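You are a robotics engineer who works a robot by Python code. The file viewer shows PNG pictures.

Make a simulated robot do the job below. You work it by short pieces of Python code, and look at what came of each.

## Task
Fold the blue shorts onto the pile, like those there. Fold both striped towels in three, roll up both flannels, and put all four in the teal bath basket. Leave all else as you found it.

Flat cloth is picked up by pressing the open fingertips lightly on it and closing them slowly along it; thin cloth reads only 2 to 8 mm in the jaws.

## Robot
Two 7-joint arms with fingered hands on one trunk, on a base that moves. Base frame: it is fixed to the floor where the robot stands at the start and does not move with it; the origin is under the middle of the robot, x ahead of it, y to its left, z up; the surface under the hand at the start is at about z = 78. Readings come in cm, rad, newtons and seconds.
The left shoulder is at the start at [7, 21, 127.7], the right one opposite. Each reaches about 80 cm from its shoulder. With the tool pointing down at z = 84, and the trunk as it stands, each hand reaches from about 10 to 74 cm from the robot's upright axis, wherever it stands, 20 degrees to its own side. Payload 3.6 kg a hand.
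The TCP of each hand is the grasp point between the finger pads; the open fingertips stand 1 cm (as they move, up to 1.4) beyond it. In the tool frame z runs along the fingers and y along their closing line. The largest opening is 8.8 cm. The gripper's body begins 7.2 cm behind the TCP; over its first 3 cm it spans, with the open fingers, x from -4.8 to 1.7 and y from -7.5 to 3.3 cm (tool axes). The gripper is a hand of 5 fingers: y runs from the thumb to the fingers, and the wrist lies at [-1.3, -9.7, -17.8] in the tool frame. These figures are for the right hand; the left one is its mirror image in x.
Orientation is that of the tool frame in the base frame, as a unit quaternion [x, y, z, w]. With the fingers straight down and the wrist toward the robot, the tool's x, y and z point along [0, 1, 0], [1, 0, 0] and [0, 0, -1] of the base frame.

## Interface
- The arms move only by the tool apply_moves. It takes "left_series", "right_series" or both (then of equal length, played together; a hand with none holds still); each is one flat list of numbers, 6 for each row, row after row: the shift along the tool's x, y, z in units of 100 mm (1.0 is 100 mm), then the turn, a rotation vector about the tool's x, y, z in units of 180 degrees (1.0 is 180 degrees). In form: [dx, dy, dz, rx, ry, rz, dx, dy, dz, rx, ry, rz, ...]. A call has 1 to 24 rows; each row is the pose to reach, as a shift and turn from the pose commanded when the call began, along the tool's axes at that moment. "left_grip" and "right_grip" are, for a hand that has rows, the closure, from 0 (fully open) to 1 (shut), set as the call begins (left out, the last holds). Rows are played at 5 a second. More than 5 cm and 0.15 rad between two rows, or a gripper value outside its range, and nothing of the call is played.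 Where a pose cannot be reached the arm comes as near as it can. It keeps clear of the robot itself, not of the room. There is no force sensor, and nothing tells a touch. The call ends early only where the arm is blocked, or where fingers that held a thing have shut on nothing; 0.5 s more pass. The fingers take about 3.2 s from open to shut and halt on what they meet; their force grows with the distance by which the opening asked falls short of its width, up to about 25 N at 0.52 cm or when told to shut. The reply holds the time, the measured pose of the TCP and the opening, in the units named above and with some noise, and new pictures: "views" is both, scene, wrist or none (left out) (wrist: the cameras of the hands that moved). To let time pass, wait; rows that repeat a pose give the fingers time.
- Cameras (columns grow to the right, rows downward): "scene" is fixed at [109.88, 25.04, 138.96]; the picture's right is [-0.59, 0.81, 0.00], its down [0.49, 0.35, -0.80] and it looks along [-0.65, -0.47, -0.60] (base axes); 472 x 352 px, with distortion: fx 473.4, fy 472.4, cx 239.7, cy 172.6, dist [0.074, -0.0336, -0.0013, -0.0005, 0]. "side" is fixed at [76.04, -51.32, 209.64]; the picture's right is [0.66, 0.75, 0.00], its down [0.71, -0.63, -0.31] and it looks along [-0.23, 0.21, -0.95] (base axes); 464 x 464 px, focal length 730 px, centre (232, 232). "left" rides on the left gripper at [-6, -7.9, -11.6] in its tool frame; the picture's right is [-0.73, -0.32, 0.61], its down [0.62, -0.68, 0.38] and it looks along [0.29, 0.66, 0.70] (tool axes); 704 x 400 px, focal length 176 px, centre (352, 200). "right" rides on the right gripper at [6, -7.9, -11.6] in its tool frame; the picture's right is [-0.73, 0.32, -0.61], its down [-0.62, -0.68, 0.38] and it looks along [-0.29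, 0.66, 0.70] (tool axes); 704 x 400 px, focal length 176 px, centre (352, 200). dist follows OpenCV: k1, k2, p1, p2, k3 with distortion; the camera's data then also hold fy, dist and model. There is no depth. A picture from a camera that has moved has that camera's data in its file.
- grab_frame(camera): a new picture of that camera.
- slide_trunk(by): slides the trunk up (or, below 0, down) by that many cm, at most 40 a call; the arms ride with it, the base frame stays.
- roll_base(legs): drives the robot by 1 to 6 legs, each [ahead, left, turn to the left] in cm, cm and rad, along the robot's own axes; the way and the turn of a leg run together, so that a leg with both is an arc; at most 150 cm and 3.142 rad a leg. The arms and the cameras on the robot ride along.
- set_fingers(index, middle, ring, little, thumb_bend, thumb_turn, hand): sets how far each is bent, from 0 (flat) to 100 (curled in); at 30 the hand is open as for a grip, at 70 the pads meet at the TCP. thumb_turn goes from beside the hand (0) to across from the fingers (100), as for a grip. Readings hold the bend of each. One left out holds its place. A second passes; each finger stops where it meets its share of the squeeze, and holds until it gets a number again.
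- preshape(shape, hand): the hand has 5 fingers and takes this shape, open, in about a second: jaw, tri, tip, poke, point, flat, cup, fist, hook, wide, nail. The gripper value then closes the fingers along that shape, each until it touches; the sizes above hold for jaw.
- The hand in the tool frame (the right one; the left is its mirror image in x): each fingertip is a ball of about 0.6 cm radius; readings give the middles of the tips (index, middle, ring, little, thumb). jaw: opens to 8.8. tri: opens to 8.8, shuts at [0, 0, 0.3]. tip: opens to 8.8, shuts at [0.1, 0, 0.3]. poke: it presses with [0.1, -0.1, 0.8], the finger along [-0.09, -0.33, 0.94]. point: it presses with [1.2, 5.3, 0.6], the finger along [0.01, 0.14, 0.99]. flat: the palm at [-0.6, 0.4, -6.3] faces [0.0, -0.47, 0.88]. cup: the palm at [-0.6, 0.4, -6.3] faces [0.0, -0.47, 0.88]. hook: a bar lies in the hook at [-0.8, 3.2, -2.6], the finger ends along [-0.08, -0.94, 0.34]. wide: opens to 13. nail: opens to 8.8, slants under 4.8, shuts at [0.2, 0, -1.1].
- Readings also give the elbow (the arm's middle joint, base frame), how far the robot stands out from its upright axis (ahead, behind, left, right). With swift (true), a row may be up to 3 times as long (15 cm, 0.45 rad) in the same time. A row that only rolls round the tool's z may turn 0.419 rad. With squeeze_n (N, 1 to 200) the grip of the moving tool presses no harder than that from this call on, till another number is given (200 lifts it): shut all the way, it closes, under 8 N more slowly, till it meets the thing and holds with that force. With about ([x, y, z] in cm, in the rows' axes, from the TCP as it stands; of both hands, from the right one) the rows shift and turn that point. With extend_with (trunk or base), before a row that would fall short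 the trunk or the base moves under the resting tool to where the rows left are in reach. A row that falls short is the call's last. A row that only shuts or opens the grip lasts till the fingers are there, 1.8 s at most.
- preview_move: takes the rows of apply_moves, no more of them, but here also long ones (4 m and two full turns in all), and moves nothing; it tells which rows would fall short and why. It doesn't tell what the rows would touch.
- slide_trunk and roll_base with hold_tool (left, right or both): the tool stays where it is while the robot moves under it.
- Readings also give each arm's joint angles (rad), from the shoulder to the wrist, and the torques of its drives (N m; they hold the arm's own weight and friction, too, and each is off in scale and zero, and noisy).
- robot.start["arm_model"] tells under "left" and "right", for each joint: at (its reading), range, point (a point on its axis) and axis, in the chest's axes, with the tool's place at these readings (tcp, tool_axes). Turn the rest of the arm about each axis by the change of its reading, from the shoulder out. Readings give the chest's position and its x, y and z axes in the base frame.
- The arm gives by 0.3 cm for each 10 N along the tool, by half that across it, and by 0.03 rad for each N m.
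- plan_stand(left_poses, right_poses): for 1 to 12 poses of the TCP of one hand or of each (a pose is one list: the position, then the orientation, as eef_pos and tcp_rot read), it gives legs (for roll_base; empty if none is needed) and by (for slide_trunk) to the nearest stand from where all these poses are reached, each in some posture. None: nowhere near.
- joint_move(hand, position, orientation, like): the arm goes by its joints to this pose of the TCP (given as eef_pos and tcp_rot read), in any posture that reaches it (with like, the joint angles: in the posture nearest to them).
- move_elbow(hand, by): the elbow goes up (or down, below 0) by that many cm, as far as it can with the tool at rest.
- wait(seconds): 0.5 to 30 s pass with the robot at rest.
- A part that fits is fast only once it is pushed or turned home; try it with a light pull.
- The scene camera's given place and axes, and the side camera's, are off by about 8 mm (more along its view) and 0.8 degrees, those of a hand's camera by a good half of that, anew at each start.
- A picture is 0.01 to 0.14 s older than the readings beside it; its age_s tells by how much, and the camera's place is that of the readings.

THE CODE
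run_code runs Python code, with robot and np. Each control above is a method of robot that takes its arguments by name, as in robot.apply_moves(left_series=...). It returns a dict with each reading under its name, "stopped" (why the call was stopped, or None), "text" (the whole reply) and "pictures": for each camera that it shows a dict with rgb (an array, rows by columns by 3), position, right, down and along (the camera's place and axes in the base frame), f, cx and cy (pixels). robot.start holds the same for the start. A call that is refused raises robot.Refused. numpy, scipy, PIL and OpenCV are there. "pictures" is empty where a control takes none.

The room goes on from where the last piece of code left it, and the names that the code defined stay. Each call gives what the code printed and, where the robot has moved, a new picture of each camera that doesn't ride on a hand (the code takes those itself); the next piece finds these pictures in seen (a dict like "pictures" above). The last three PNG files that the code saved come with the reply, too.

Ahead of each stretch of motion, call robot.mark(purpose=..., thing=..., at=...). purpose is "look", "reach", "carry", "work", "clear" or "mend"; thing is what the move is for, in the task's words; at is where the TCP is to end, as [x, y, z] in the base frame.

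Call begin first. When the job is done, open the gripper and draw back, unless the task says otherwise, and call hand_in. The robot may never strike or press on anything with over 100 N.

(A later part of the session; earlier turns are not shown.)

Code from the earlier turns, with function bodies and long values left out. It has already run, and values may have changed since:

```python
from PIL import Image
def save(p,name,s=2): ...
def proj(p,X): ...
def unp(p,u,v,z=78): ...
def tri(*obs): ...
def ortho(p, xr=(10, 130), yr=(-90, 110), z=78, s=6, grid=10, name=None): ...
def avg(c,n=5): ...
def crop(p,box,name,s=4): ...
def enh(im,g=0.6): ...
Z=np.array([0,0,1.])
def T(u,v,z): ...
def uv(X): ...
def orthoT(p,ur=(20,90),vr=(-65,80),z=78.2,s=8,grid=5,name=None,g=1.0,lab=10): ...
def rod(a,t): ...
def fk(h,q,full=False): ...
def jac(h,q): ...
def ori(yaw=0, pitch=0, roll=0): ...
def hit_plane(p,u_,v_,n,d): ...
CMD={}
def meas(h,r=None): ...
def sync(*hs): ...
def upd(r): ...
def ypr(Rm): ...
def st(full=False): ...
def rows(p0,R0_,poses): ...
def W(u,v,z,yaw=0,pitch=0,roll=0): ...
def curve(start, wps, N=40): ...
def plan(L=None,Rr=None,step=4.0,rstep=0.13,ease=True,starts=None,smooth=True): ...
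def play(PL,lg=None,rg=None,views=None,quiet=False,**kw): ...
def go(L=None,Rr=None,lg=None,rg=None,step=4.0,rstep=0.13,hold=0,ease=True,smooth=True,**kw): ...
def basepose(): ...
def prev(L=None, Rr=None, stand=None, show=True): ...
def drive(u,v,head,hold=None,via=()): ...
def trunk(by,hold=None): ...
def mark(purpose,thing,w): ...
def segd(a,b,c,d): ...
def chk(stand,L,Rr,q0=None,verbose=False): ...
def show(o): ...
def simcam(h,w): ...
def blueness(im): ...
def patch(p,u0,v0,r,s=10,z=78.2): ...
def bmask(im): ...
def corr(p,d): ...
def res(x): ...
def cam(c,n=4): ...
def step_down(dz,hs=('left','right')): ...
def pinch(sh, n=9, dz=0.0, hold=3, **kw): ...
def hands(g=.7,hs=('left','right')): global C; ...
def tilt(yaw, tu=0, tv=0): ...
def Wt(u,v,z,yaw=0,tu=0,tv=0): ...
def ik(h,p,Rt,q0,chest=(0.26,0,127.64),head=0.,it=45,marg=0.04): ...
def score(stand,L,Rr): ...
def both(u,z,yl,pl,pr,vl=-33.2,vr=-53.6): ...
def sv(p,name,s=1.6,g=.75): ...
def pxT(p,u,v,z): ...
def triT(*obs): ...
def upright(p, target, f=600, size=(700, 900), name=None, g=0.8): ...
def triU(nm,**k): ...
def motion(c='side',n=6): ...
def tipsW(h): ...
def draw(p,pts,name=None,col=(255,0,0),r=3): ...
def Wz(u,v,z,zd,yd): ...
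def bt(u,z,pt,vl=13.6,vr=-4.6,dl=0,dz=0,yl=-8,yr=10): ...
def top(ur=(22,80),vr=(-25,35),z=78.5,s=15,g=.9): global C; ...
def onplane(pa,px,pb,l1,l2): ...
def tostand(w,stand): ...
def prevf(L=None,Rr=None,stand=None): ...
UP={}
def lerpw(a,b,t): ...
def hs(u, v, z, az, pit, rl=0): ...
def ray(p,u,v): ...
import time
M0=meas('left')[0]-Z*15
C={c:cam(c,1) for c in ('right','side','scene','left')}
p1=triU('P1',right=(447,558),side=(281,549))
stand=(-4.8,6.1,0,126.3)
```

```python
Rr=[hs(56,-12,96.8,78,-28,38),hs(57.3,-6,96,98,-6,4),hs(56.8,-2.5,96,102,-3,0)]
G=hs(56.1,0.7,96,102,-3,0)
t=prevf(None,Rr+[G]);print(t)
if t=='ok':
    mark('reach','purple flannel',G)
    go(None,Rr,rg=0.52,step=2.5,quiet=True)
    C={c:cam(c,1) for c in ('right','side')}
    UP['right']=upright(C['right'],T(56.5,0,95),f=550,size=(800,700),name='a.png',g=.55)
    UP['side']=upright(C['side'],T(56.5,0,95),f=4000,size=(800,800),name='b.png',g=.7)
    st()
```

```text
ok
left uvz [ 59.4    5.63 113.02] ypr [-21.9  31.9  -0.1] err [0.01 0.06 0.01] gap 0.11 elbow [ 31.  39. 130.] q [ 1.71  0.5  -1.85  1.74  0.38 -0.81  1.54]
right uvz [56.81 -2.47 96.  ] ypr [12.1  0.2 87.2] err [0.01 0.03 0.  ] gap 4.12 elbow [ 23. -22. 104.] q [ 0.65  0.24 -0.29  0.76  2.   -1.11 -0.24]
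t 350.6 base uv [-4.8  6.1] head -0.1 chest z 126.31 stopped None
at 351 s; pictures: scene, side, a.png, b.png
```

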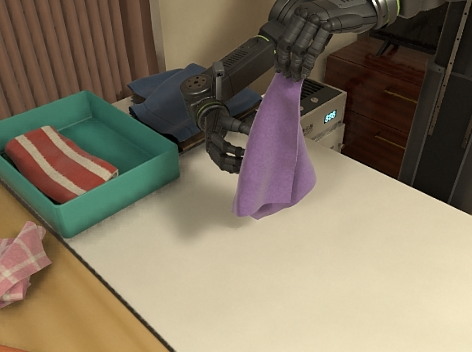

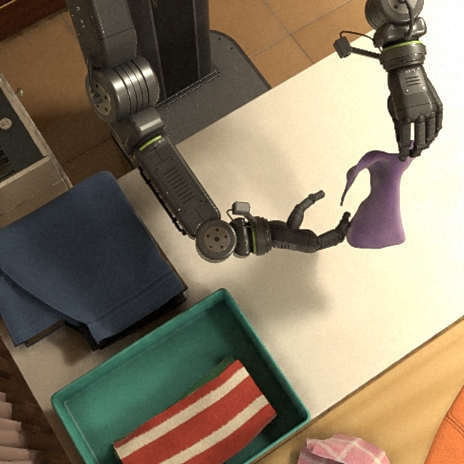

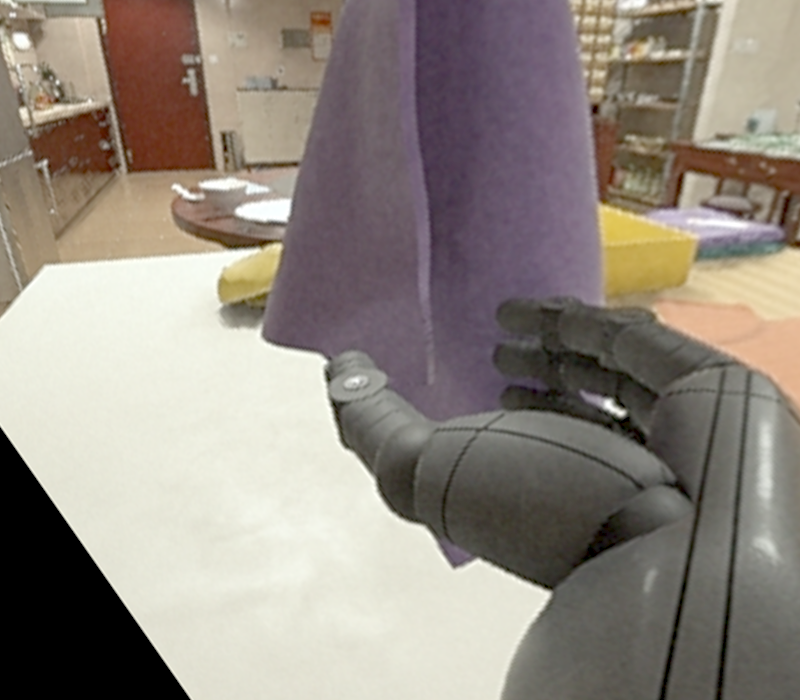

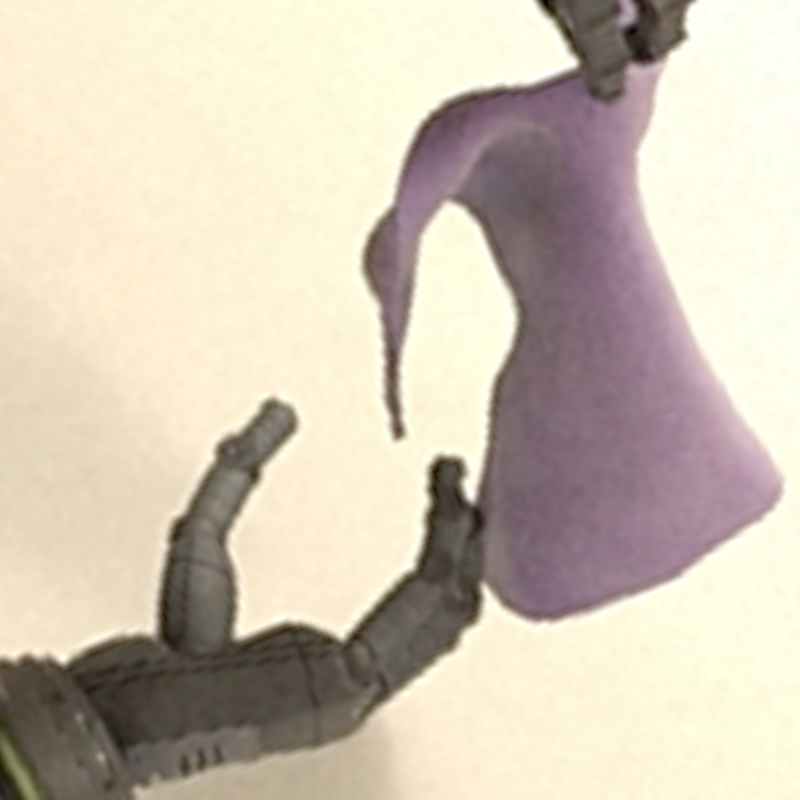

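```python
p1=triU('P1',right=(431,386),side=(400,438))
G=hs(p1[0]-1.2,p1[1]+1.7,p1[2]+1.5,102,-3,0)
print(uv(G[0]),prevf(None,[G]))
go(None,[G],step=1.2,quiet=True)
play({'right':[CMD['right']]*2},rg=1.0,quiet=True)
st(True)
C={c:cam(c,1) for c in ('right','side')}
UP['right']=upright(C['right'],T(56.5,0,95),f=550,size=(800,700),name='a.png',g=.55)
UP['side']=upright(C['side'],T(56.5,0,95),f=4000,size=(800,800),name='b.png',g=.7)
```

```text
P1 [57.1 -0.9 94.1] [0.16 0.16]
[55.92331009  0.83414027 95.59185939] ok
left uvz [ 59.4    5.63 113.01] ypr [-21.9  31.9  -0.1] err [0.01 0.06 0.  ] gap 0.11 elbow [ 31.  39. 130.] q [ 1.71  0.5  -1.85  1.74  0.38 -0.81  1.54]
   bend [63.0, 70.0, 71.0, 71.0, 72.0, 100.0] tips [[-0.65, 1.12, 0.52], [0.87, 0.61, 0.27], [2.25, 0.12, -0.03], [3.59, 0.3, -0.99], [-0.15, -0.01, -0.01]] tau [15.18, -0.34, 7.08, -0.81, -0.64, 0.04, 0.14]
right uvz [55.91  0.74 95.59] ypr [12.   0.2 87.1] err [-0.02 -0.09 -0.  ] gap 0.0 elbow [ 22. -20. 103.] q [ 0.6   0.2  -0.31  0.86  1.96 -1.04 -0.21]
   bend [66.0, 71.0, 72.0, 72.0, 32.0, 100.0] tips [[0.62, 0.63, 0.51], [-0.93, 0.13, 0.45], [-2.23, -0.14, -0.01], [-3.58, -0.01, -0.99], [-0.02, -0.34, 0.46]] tau [13.0, 1.67, 1.6, 5.35, 0.54, -0.28, -0.09]
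t 354.9 base uv [-4.8  6.1] head -0.1 chest z 126.31 stopped None
at 355 s; pictures: scene, side, a.png, b.png
```

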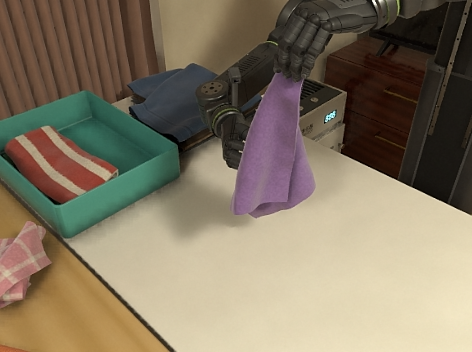

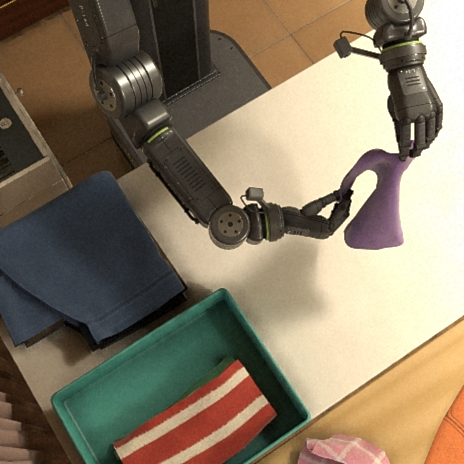

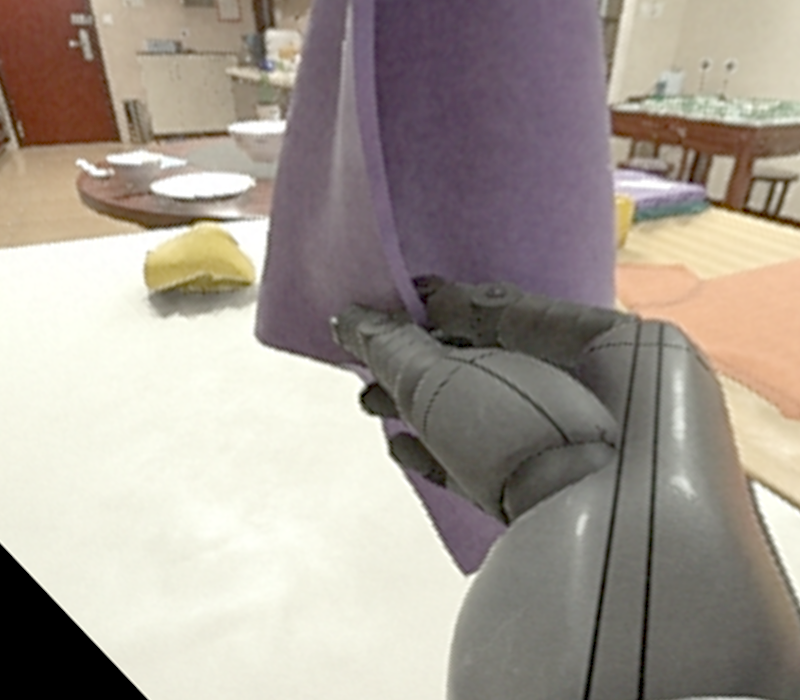

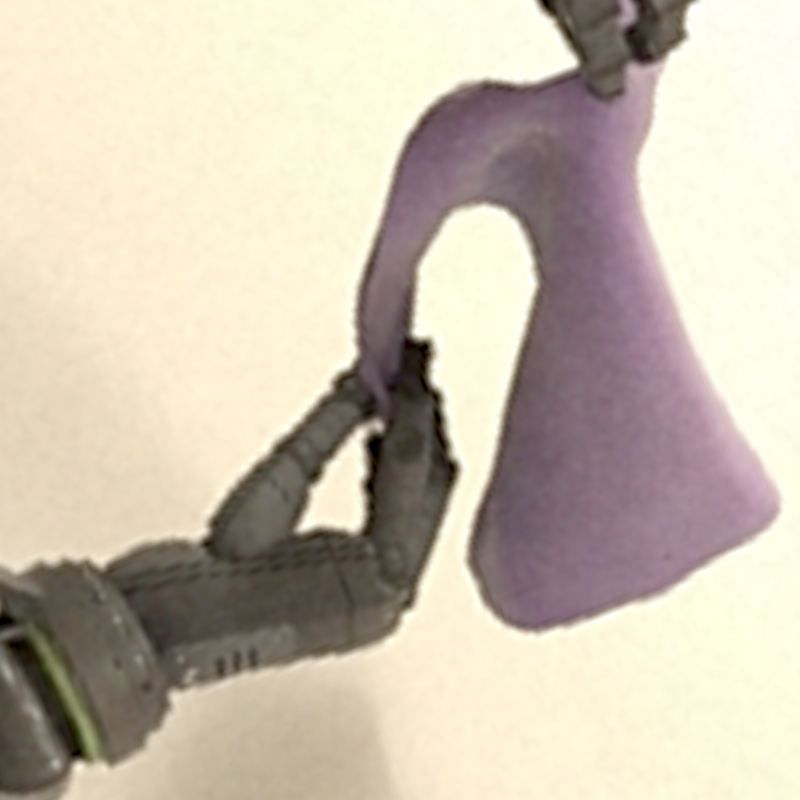

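```python
Le=W(64,16,103.5,-12,25);Re=W(64,-2.6,105.5,14,28)
L=[W(61,11,111,-18,30),W(63,15,106.5,-14,27),Le]
Rr=[(T(58.5,-1.5,98),lerpw(CMD['right'],Re,.35)[1]),(T(62,-2.3,102.5),lerpw(CMD['right'],Re,.72)[1]),Re]
PL=plan(L,Rr,3.0);print([round(float(np.linalg.norm(a[0]-b[0])),1) for a,b in zip(PL['left'],PL['right'])])
t=prevf(L,Rr);print(t)
if t=='ok':
    mark('work','purple flannel',Re)
    go(L,Rr,step=3.0,quiet=True);st(True)
    C={c:cam(c,1) for c in ('left','right','scene')}
    M0=T(64,7,96)
    UP['scene']=upright(C['scene'],M0,f=1300,size=(900,800),name='a.png')
    UP['right']=upright(C['right'],M0+Z*3,f=400,size=(900,750),name='b.png',g=.6)
    UP['left']=upright(C['left'],M0+Z*3,f=400,size=(900,750),name='c.png',g=.6)
```

```text
[18.4, 18.3, 18.3, 18.3, 18.2, 17.9, 17.7, 17.7, 17.8, 17.9, 18.2, 18.6, 18.7]
ok
left uvz [ 63.99  15.93 103.48] ypr [-11.9  25.1  -0. ] err [-0.01 -0.07 -0.02] gap 0.11 elbow [ 30.  41. 125.] q [ 1.57  0.57 -1.91  1.53  0.37 -0.7   1.53]
   bend [63.0, 70.0, 71.0, 71.0, 72.0, 100.0] tips [[-0.58, 1.14, 0.36], [0.87, 0.61, 0.27], [2.25, 0.12, -0.03], [3.59, 0.3, -0.99], [-0.15, -0.01, -0.01]] tau [15.27, -0.6, 6.8, -0.66, -0.48, -0.09, 0.16]
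right uvz [ 63.97  -2.58 105.55] ypr [14.1 28.1  0.4] err [-0.03  0.02  0.05] gap 0.0 elbow [ 25. -25. 109.] q [ 0.85  0.41 -0.78  1.56  0.29 -0.91  0.6 ]
   bend [65.0, 71.0, 72.0, 72.0, 70.0, 100.0] tips [[0.62, 0.68, 0.54], [-1.02, 0.05, 0.45], [-2.23, -0.14, -0.01], [-3.58, -0.01, -0.99], [-0.01, -0.33, 0.32]] tau [13.79, 1.63, 4.77, 4.24, -0.32, 0.44, -0.05]
t 360.6 base uv [-4.8  6.1] head -0.1 chest z 126.38 stopped None
at 361 s; pictures: scene, side, a.png, b.png, c.png
```

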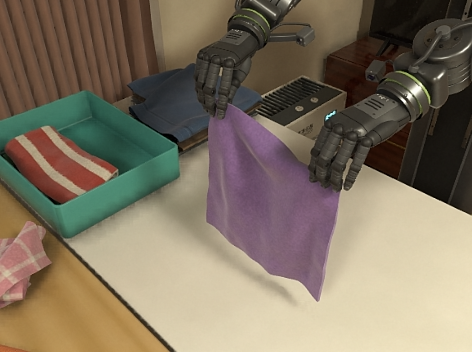

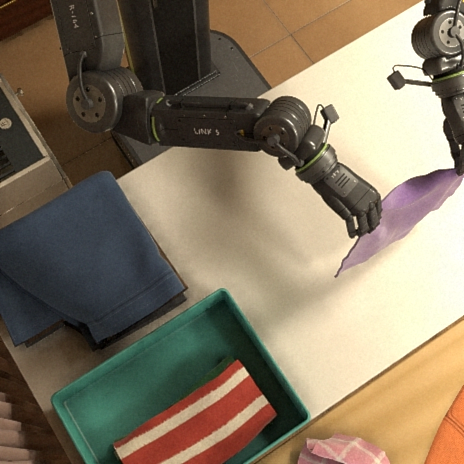

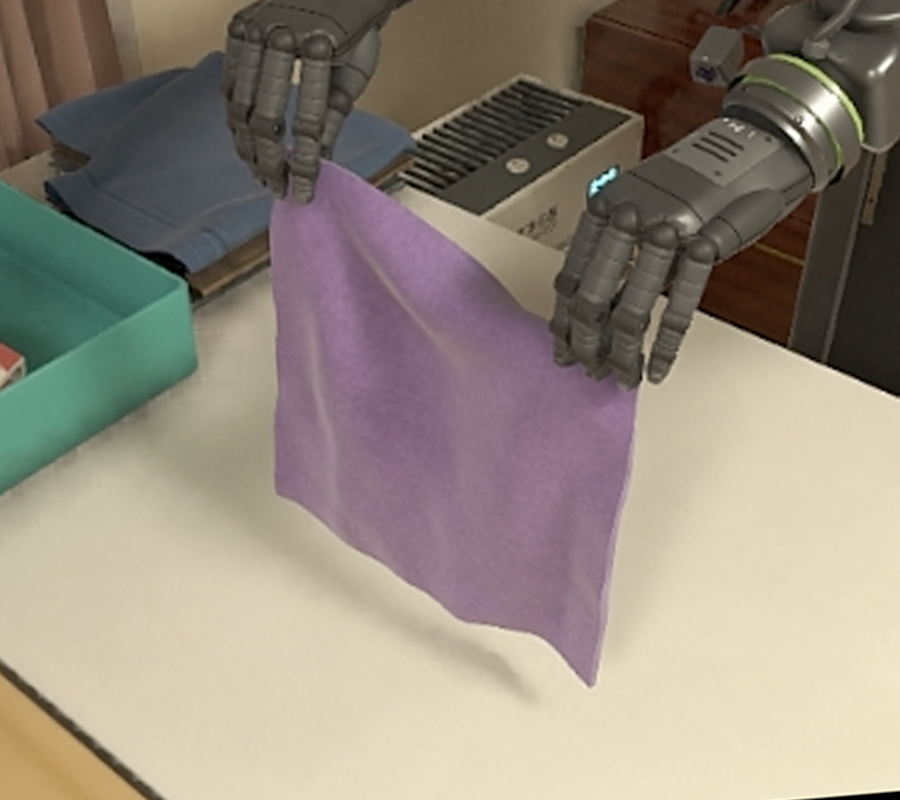

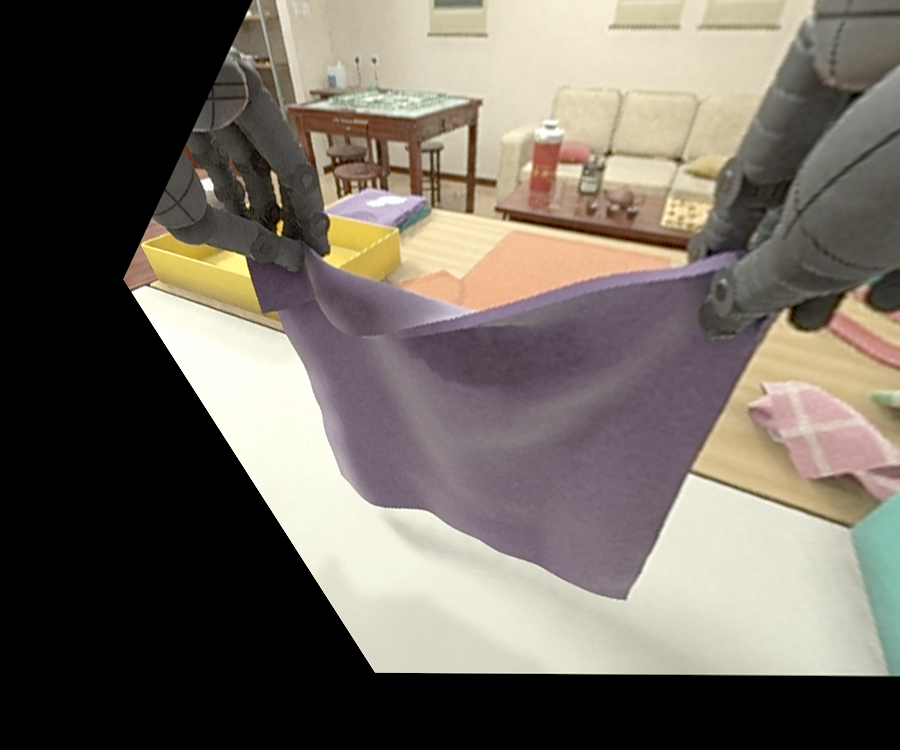

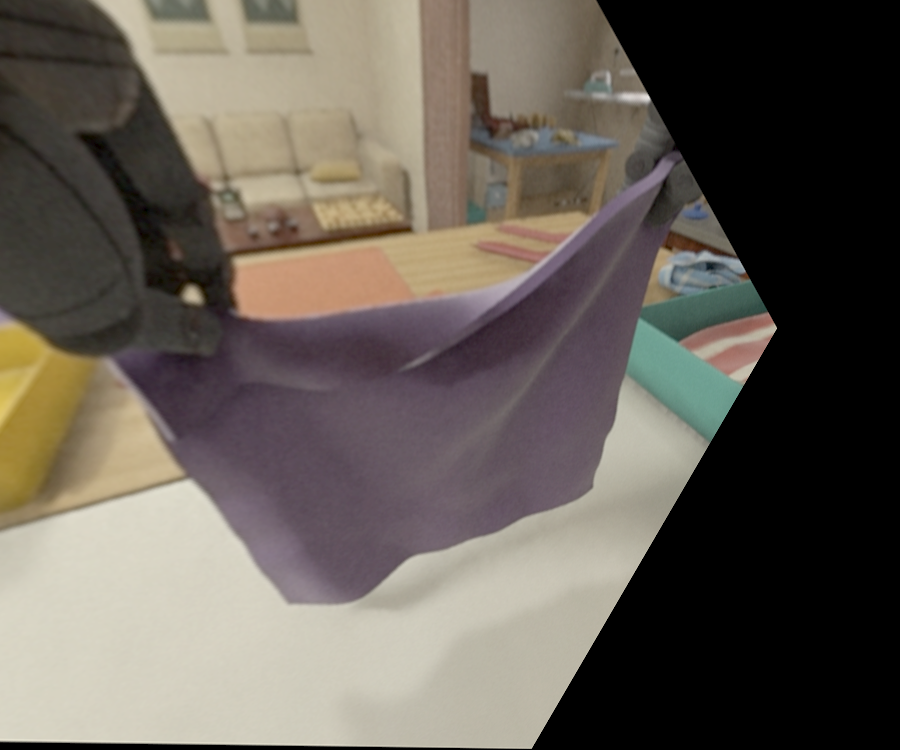

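```python
vl,vr=16.4,-3.0
L=[W(63.5,vl,99,-12,23),W(59,vl,94,-12,18),W(51,vl,87,-12,8),Wt(43.5,vl,81.6,-12,-3)]
Rr=[W(63.5,vr,101.3,14,26),W(58.5,vr,96,13,22),W(49.5,vr,88,12,20),Wt(41,vr,81.3,12,22)]
t=prevf(L,Rr);print(t)
if t=='ok':
    mark('work','purple flannel',L[-1])
    go(L,Rr,step=2.4)
    top((30,72),(-15,30),78.5,20)
```

```text
ok
left uvz [43.47 16.27 81.66] ypr [-11.8  -3.   -0.7] err [-0.03 -0.13  0.06] gap 0.1 elbow [ 28.  42. 117.] q [ 1.27  0.6  -2.08  1.76  0.39 -0.86  1.62]
right uvz [40.98 -3.02 81.28] ypr [13.1 21.5 -4.5] err [-0.02 -0.02 -0.02] gap 0.0 elbow [  6. -28.  99.] q [ 0.07  0.5  -0.85  1.86 -0.48 -0.84  1.  ]
t 367.6 base uv [-4.8  6.1] head -0.1 chest z 126.31 stopped None
at 368 s; pictures: scene, side, a.png, b.png
```

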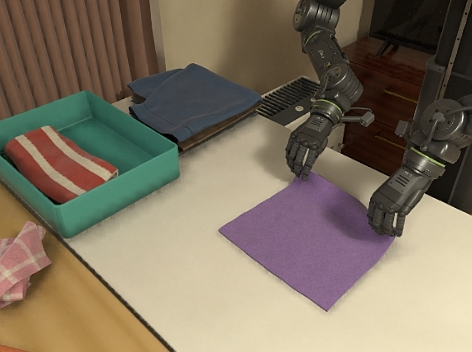

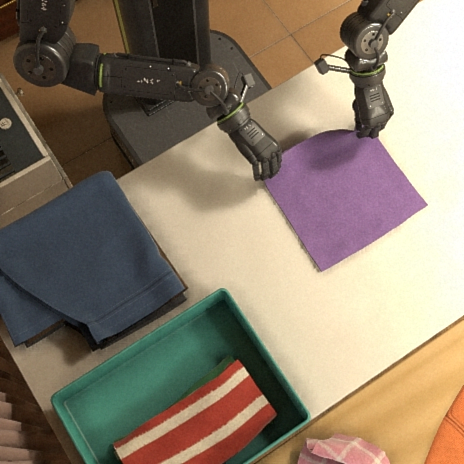

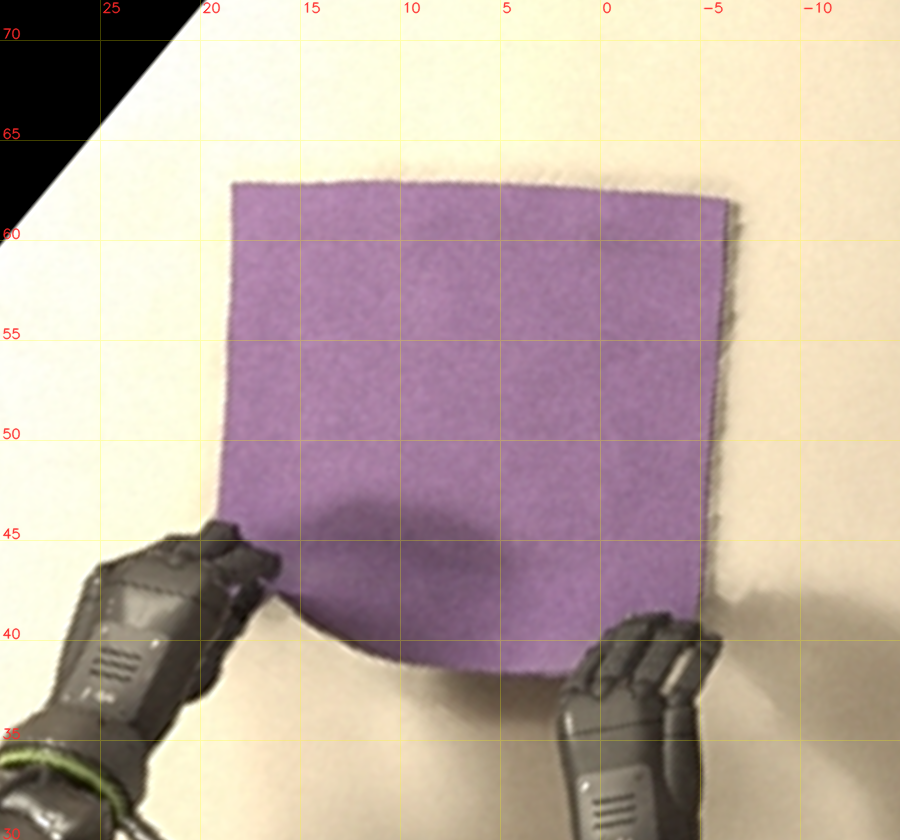

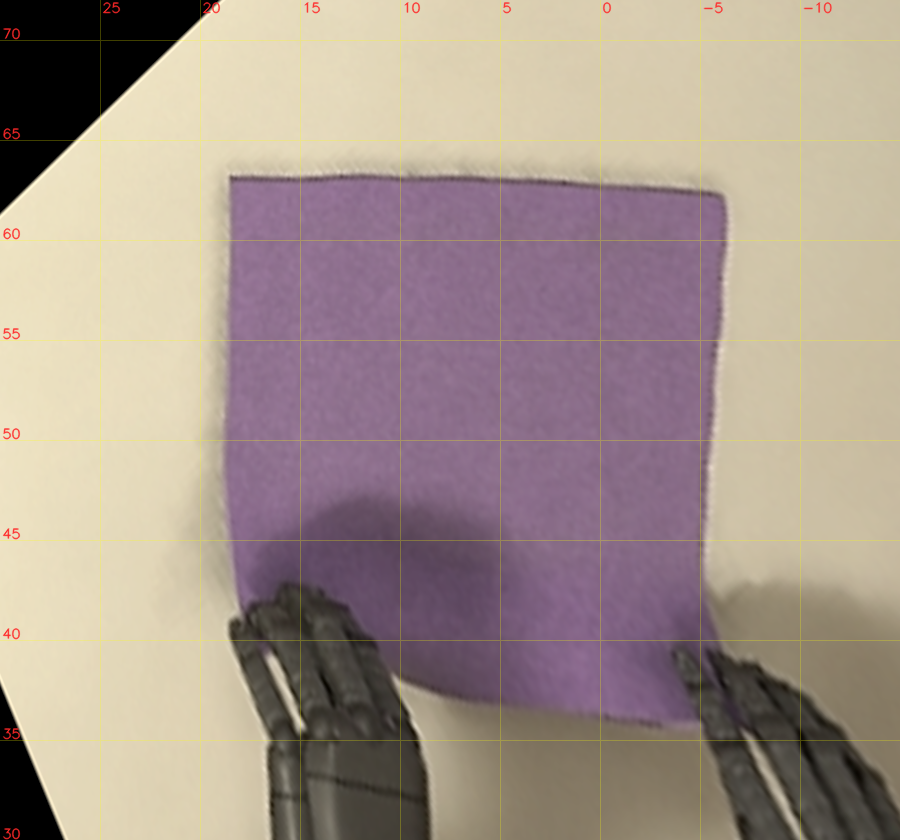

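```python
La=[Wt(42.3,16.4,81.9,-12,-3)];Ra=[Wt(39.8,-3,81.8,12,22)]
Lb=[Wt(40.8,16.5,83.2,-11,-1),Wt(41,16.3,83.8,-10,0)]
Rb=[Wt(38.3,-3,83.2,11,14),Wt(40.2,-2.2,83.8,7,0)]
t=prevf(La+Lb+[Wt(41.2,16.3,78.95,-10,0)],Ra+Rb+[Wt(40.4,-2.2,78.95,7,0)]);print(t)
if t=='ok':
    mark('reach','purple flannel',Lb[-1])
    Pa=plan(La,Ra,step=0.25,ease=False)
    Pb=plan(Lb,Rb,step=1.0,starts={'left':La[-1],'right':Ra[-1]})
    print(len(Pa['left']),len(Pb['left']))
    play({h:Pa[h]+Pb[h] for h in Pa},0.6,0.6)
    top((30,72),(-15,30),78.5,20)
    C={c:cam(c,3) for c in ('left','right')}
    a=orthoT(C['left'],(33,52),(6,24),z=78.5,s=28,name=None,g=.7);b=orthoT(C['right'],(33,52),(-10,8),z=78.5,s=28,name=None,g=.7)
    Image.fromarray(np.hstack([a,b])).save('c.png')
```

```text
ok
6 6
left uvz [40.96 16.19 83.83] ypr [-10.2  -0.2  -0.3] err [-0.04 -0.11  0.03] gap 3.5 elbow [ 27.  44. 117.] q [ 1.26  0.66 -2.05  1.93  0.29 -1.01  1.69]
right uvz [40.19 -2.27 83.8 ] ypr [ 7.2  0.1 -0.1] err [-0.01 -0.07  0.  ] gap 3.56 elbow [ 11. -27.  99.] q [ 0.25  0.46 -0.82  1.93  0.04 -1.28  0.8 ]
t 370.4 base uv [-4.8  6.1] head -0.1 chest z 126.28 stopped None
at 370 s; pictures: scene, side, a.png, b.png, c.png
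```

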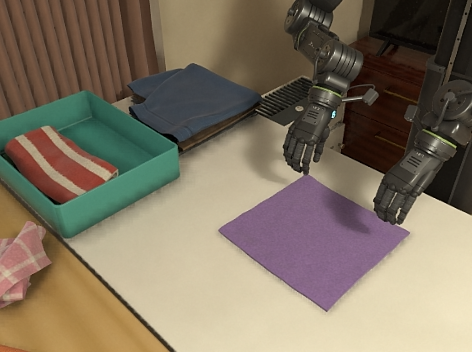

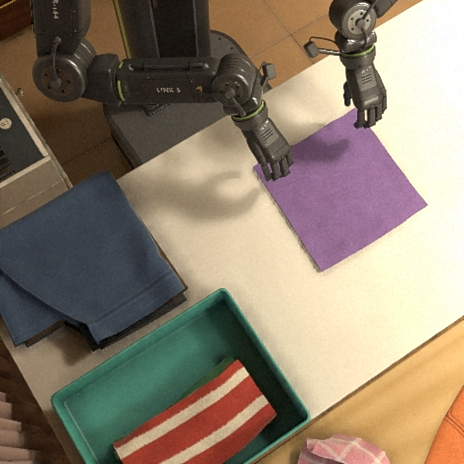

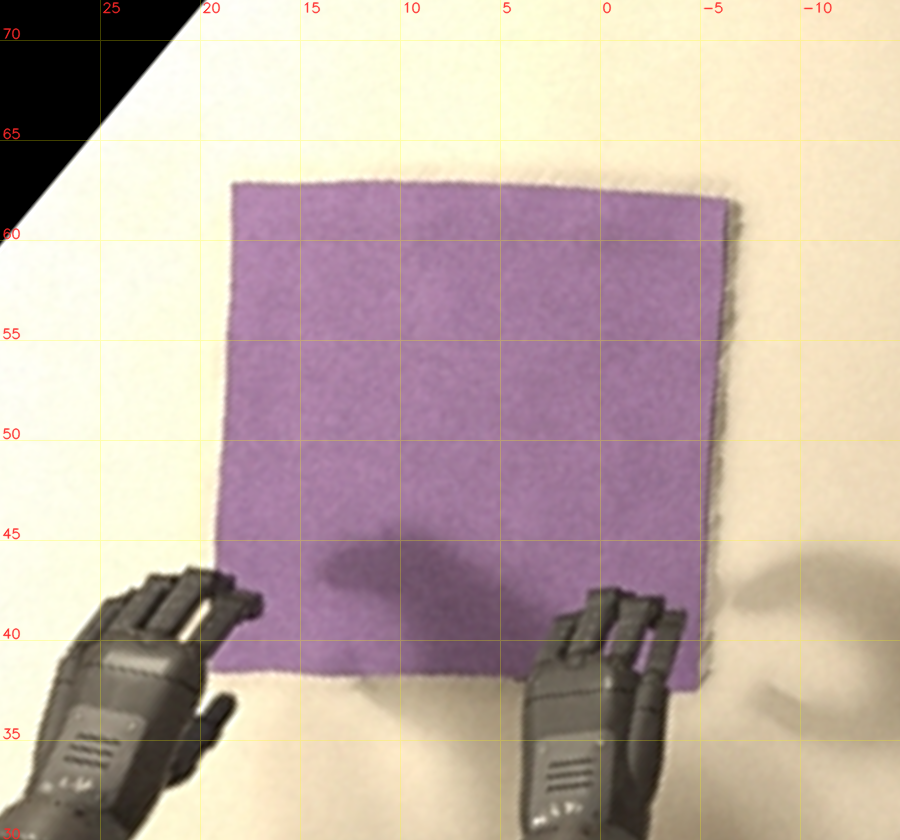

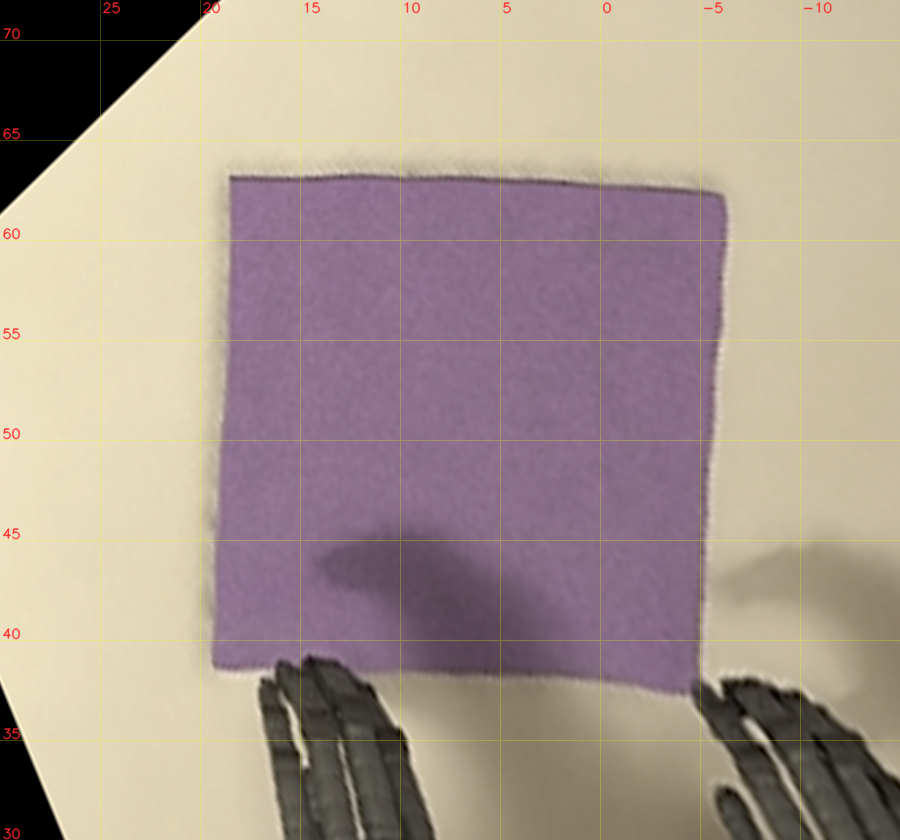

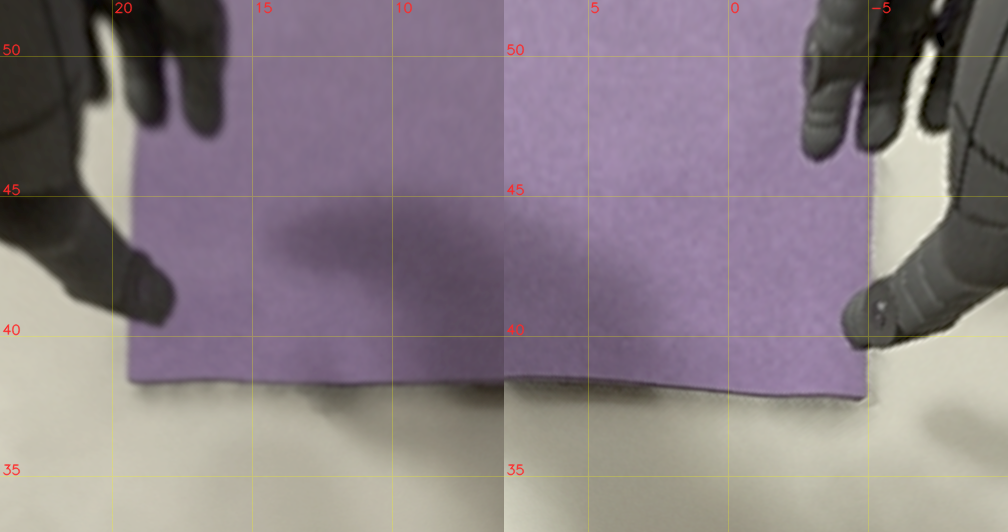

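```python
GL=Wt(41.9,16.4,78.95,-9,0);GR=Wt(41.4,-2.0,78.95,6,0)
print(prevf([GL],[GR]))
mark('reach','purple flannel',GL)
go([Wt(41.8,16.4,81,-9,0),GL],[Wt(41.3,-2.0,81,6,0),GR],step=1.5,quiet=True)
pinch({'left':1.5,'right':1.5},n=8,hold=2,quiet=True)
st(True)
hands()
C['scene']=cam('scene',4)
UP['scene']=upright(C['scene'],T(46,8,79.5),f=2400,size=(900,700),name='c.png')
```

```text
ok
left uvz [43.32 16.04 79.23] ypr [-8.8 -0.1 -0.1] err [-0.06 -0.13  0.28] gap 0.0 elbow [ 27.  41. 115.] q [ 1.18  0.56 -2.06  1.71  0.26 -0.91  1.73]
   bend [70.0, 71.0, 72.0, 72.0, 69.0, 100.0] tips [[-0.6, 0.26, 0.41], [0.57, 0.17, 0.31], [2.22, -0.09, 0.1], [3.63, 0.05, -0.98], [-0.09, -1.08, 0.25]] tau [9.56, 0.87, 3.92, 0.96, -0.16, 0.02, 0.14]
right uvz [42.87 -1.91 79.21] ypr [ 6.3 -0.1 -0.1] err [-0.03 -0.07  0.26] gap 0.0 elbow [ 12. -24.  99.] q [ 0.28  0.38 -0.83  1.7   0.02 -1.12  0.8 ]
   bend [70.0, 71.0, 72.0, 72.0, 69.0, 100.0] tips [[0.66, 0.27, 0.4], [-0.64, 0.22, 0.28], [-2.33, -0.04, 0.07], [-3.68, -0.06, -0.96], [-0.04, -1.1, 0.28]] tau [5.31, 2.1, 1.62, 3.29, -0.06, 0.03, -0.03]
t 374.3 base uv [-4.8  6.1] head -0.1 chest z 126.24 stopped None
at 374 s; pictures: scene, side, a.png, b.png, c.png
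```

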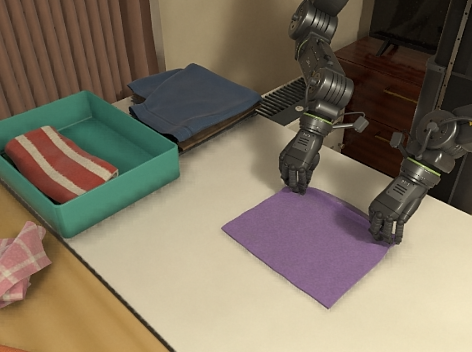

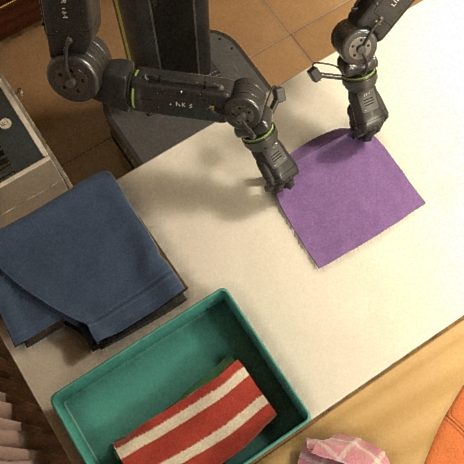

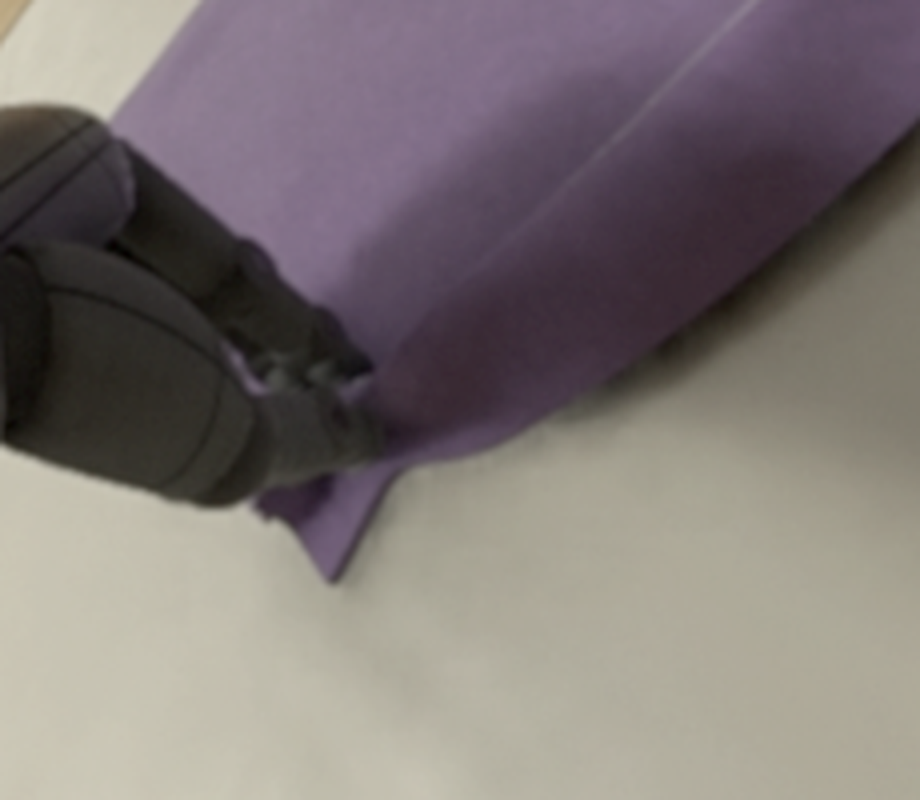

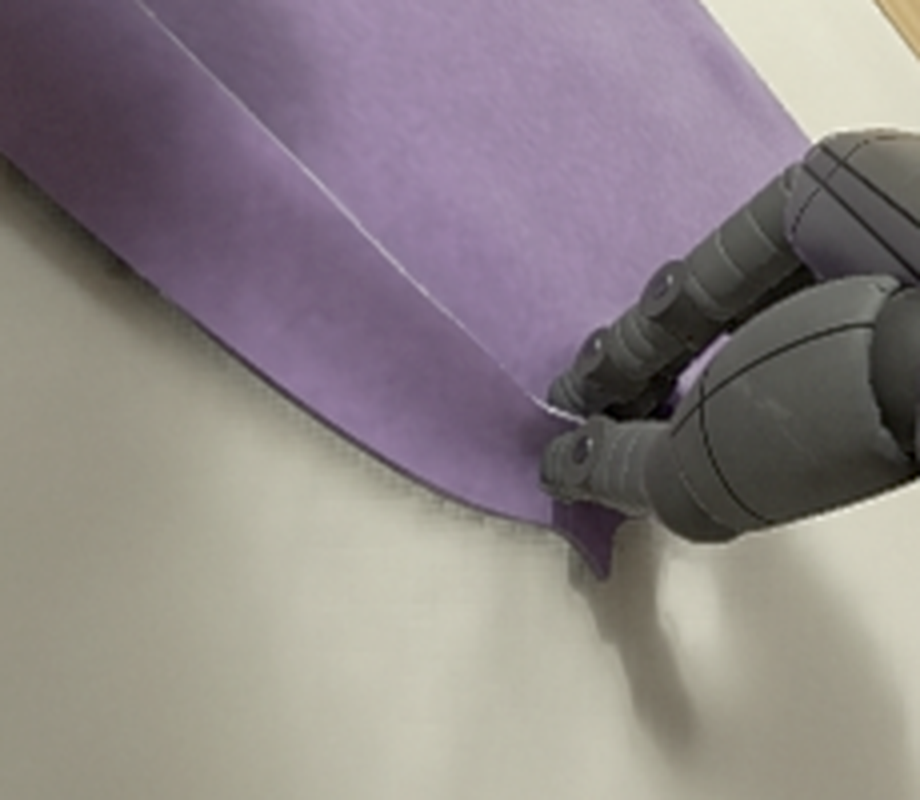

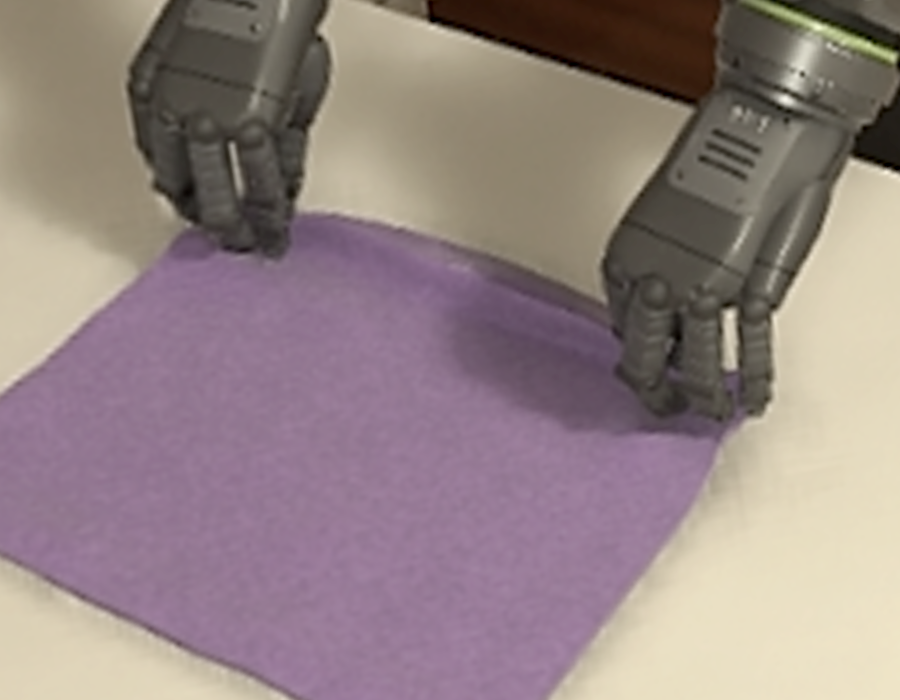

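```python
vl,vr=16.5,-2.3
pts=[(43.3,83,1),(43,92,6),(43,100,14),(45.5,101,16),(50,96,18),(56,89.5,20),(60.5,85,24)]
L=[Wt(u+.2,vl,z,-9,le) for u,z,le in pts];Rr=[Wt(u-.2,vr,z,6,le) for u,z,le in pts]
t=prevf(L,Rr);print(t)
print(prevf(L+[Wt(60,vl,81.3,-9,45)],Rr+[Wt(60,vr,81.3,6,45)]))
```

```text
ok
ok
at 374 s; pictures: scene, side
```

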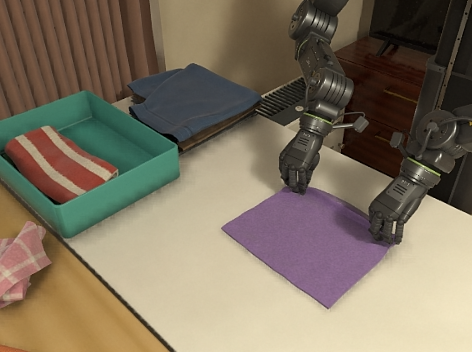

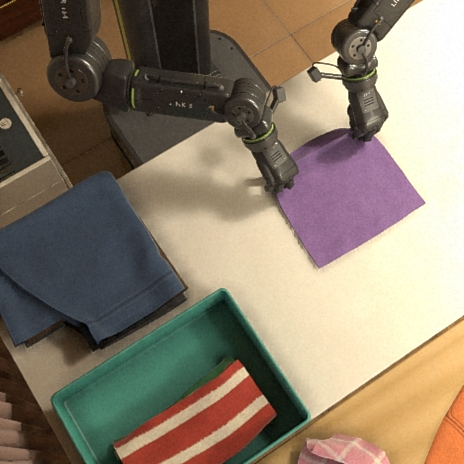

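```python
mark('work','purple flannel',L[-1])
go(L,Rr,step=2.6)
top((30,72),(-15,30),78.5,20)
C['scene']=cam('scene',3)
UP['scene']=upright(C['scene'],T(54,8,81),f=1900,size=(900,700),name='b.png')
C['right']=cam('right',2)
UP['right']=upright(C['right'],T(58,7,82),f=400,size=(900,700),name='c.png',g=.6)
```

```text
left uvz [60.64 16.35 85.09] ypr [-9.8 23.6  4.1] err [-0.06 -0.15  0.09] gap 0.0 elbow [ 29.  37. 115.] q [ 1.2   0.43 -1.96  1.28 -0.09 -0.75  1.86]
right uvz [60.3  -2.36 85.  ] ypr [ 6.5 23.7 -2.5] err [-0.   -0.06  0.  ] gap 0.0 elbow [ 28. -24. 112.] q [ 1.08  0.4  -1.75  1.26 -0.09 -0.8   1.72]
t 378.9 base uv [-4.8  6.1] head -0.1 chest z 126.26 stopped None
at 379 s; pictures: scene, side, a.png, b.png, c.png
```

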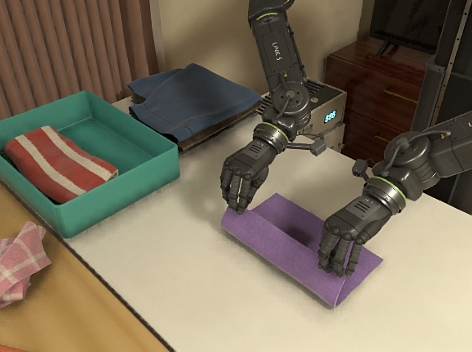

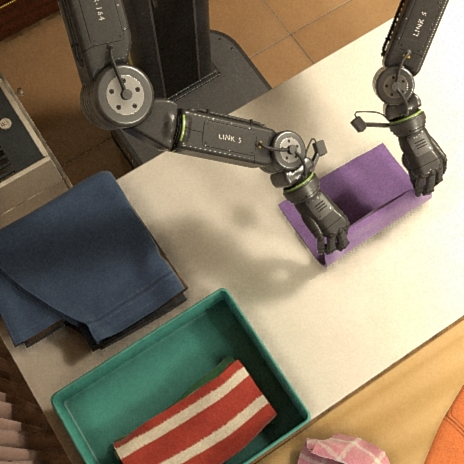

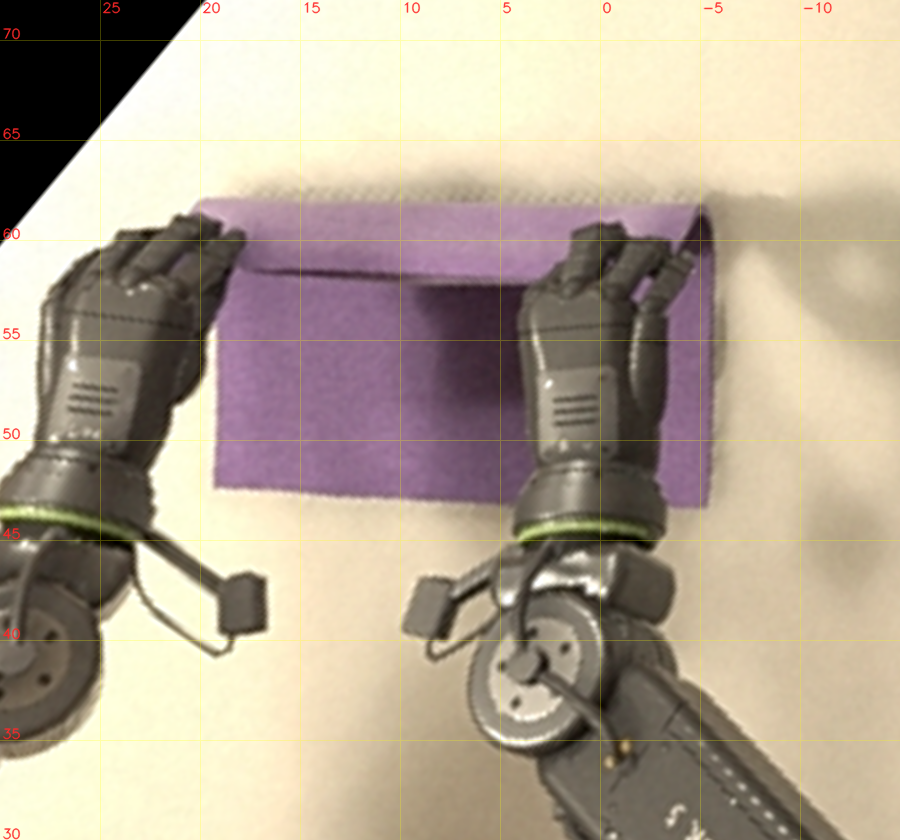

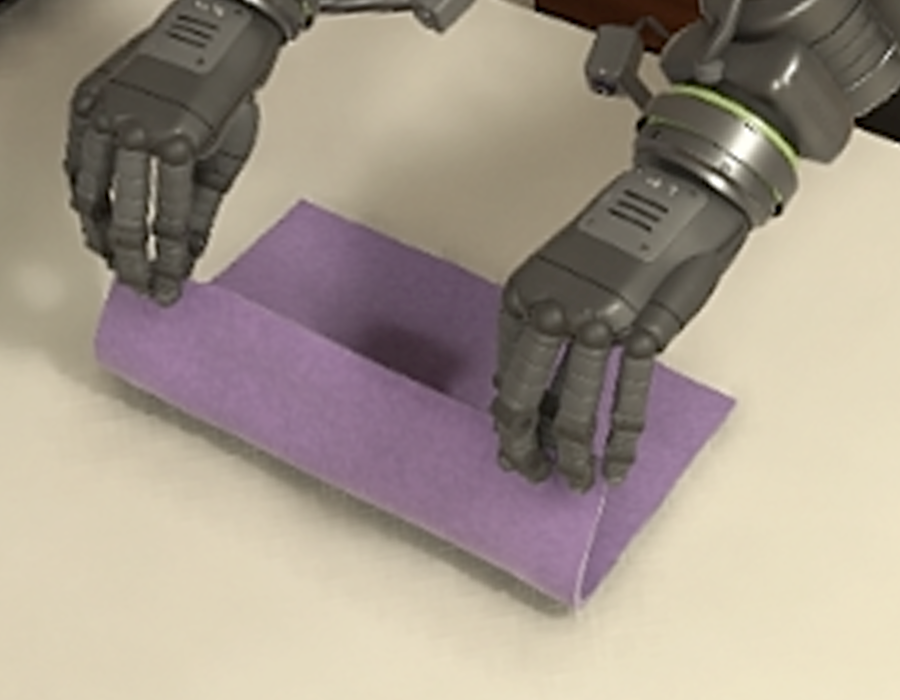

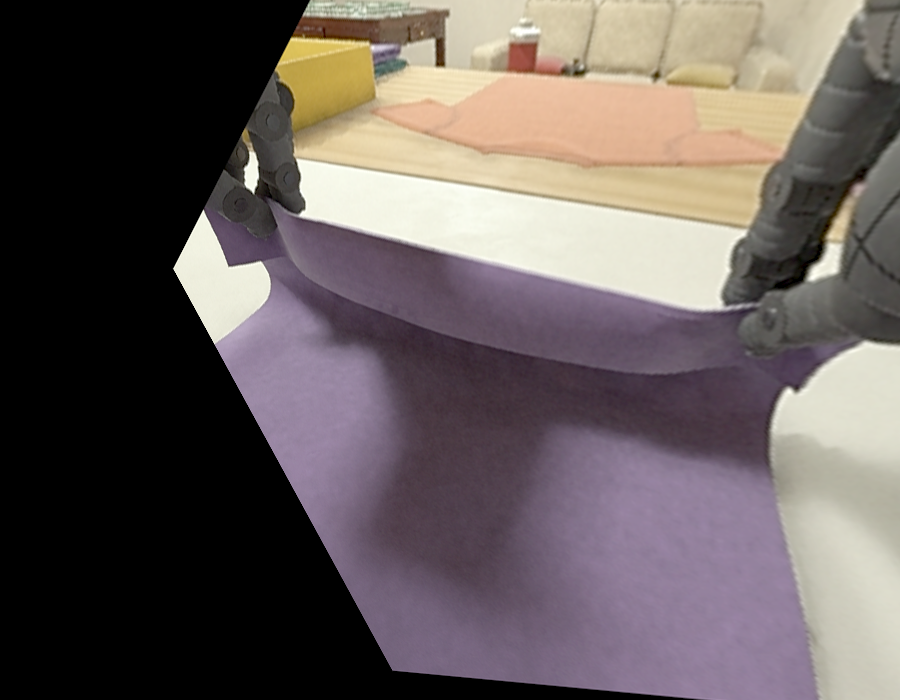

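```python
pts=[(62.8,83.8,38),(64.0,82.5,48),(63.3,81.7,50),(62.2,81.4,50)]
L=[Wt(u+.35,vl,z,-9,le) for u,z,le in pts];Rr=[Wt(u-.35,vr,z,6,le) for u,z,le in pts]
t=prevf(L,Rr);print(t)
for h,w in (('left',L[-1]),('right',Rr[-1])):
    sx=1 if h=='right' else -1
    print(h,'cam',uv(w[0]+w[1]@np.array([6*sx,-7.9,-11.6])).round(1),'wrist',uv(w[0]+w[1]@np.array([-1.3*sx,-9.7,-17.8])).round(1),'body',uv(w[0]+w[1]@np.array([0,-7.5,-7.2])).round(1))
if t=='ok':
    mark('work','purple flannel',L[-1])
    go(L,Rr,step=1.0)
    top((35,72),(-15,30),79.5,20)
    C['scene']=cam('scene',4)
    UP['scene']=upright(C['scene'],T(58,10,81),f=2300,size=(900,700),name='b.png')
    C['right']=cam('right',2)
    UP['right']=upright(C['right'],T(61,7,81),f=400,size=(900,700),name='c.png',g=.6)
```

```text
ok
left cam [48.  11.8 82.2] wrist [42.9 19.3 85.7] body [52.3 17.7 80.4]
right cam [47.5  2.8 82.4] wrist [42.1 -4.6 85.6] body [51.5 -3.1 80.3]
left uvz [62.57 16.4  81.4 ] ypr [-13.8  49.2  10.7] err [ 0.02 -0.1  -0.  ] gap 0.0 elbow [ 26.  31. 107.] q [ 0.9   0.22 -1.9   0.76 -0.91 -0.92  2.44]
right uvz [61.89 -2.32 81.36] ypr [ 8.9 49.8 -6.9] err [ 0.04 -0.02 -0.04] gap 0.0 elbow [ 25. -18. 106.] q [ 0.84  0.18 -1.77  0.76 -0.96 -0.93  2.39]
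t 381.8 base uv [-4.8  6.1] head -0.1 chest z 126.34 stopped None
at 382 s; pictures: scene, side, a.png, b.png, c.png
```

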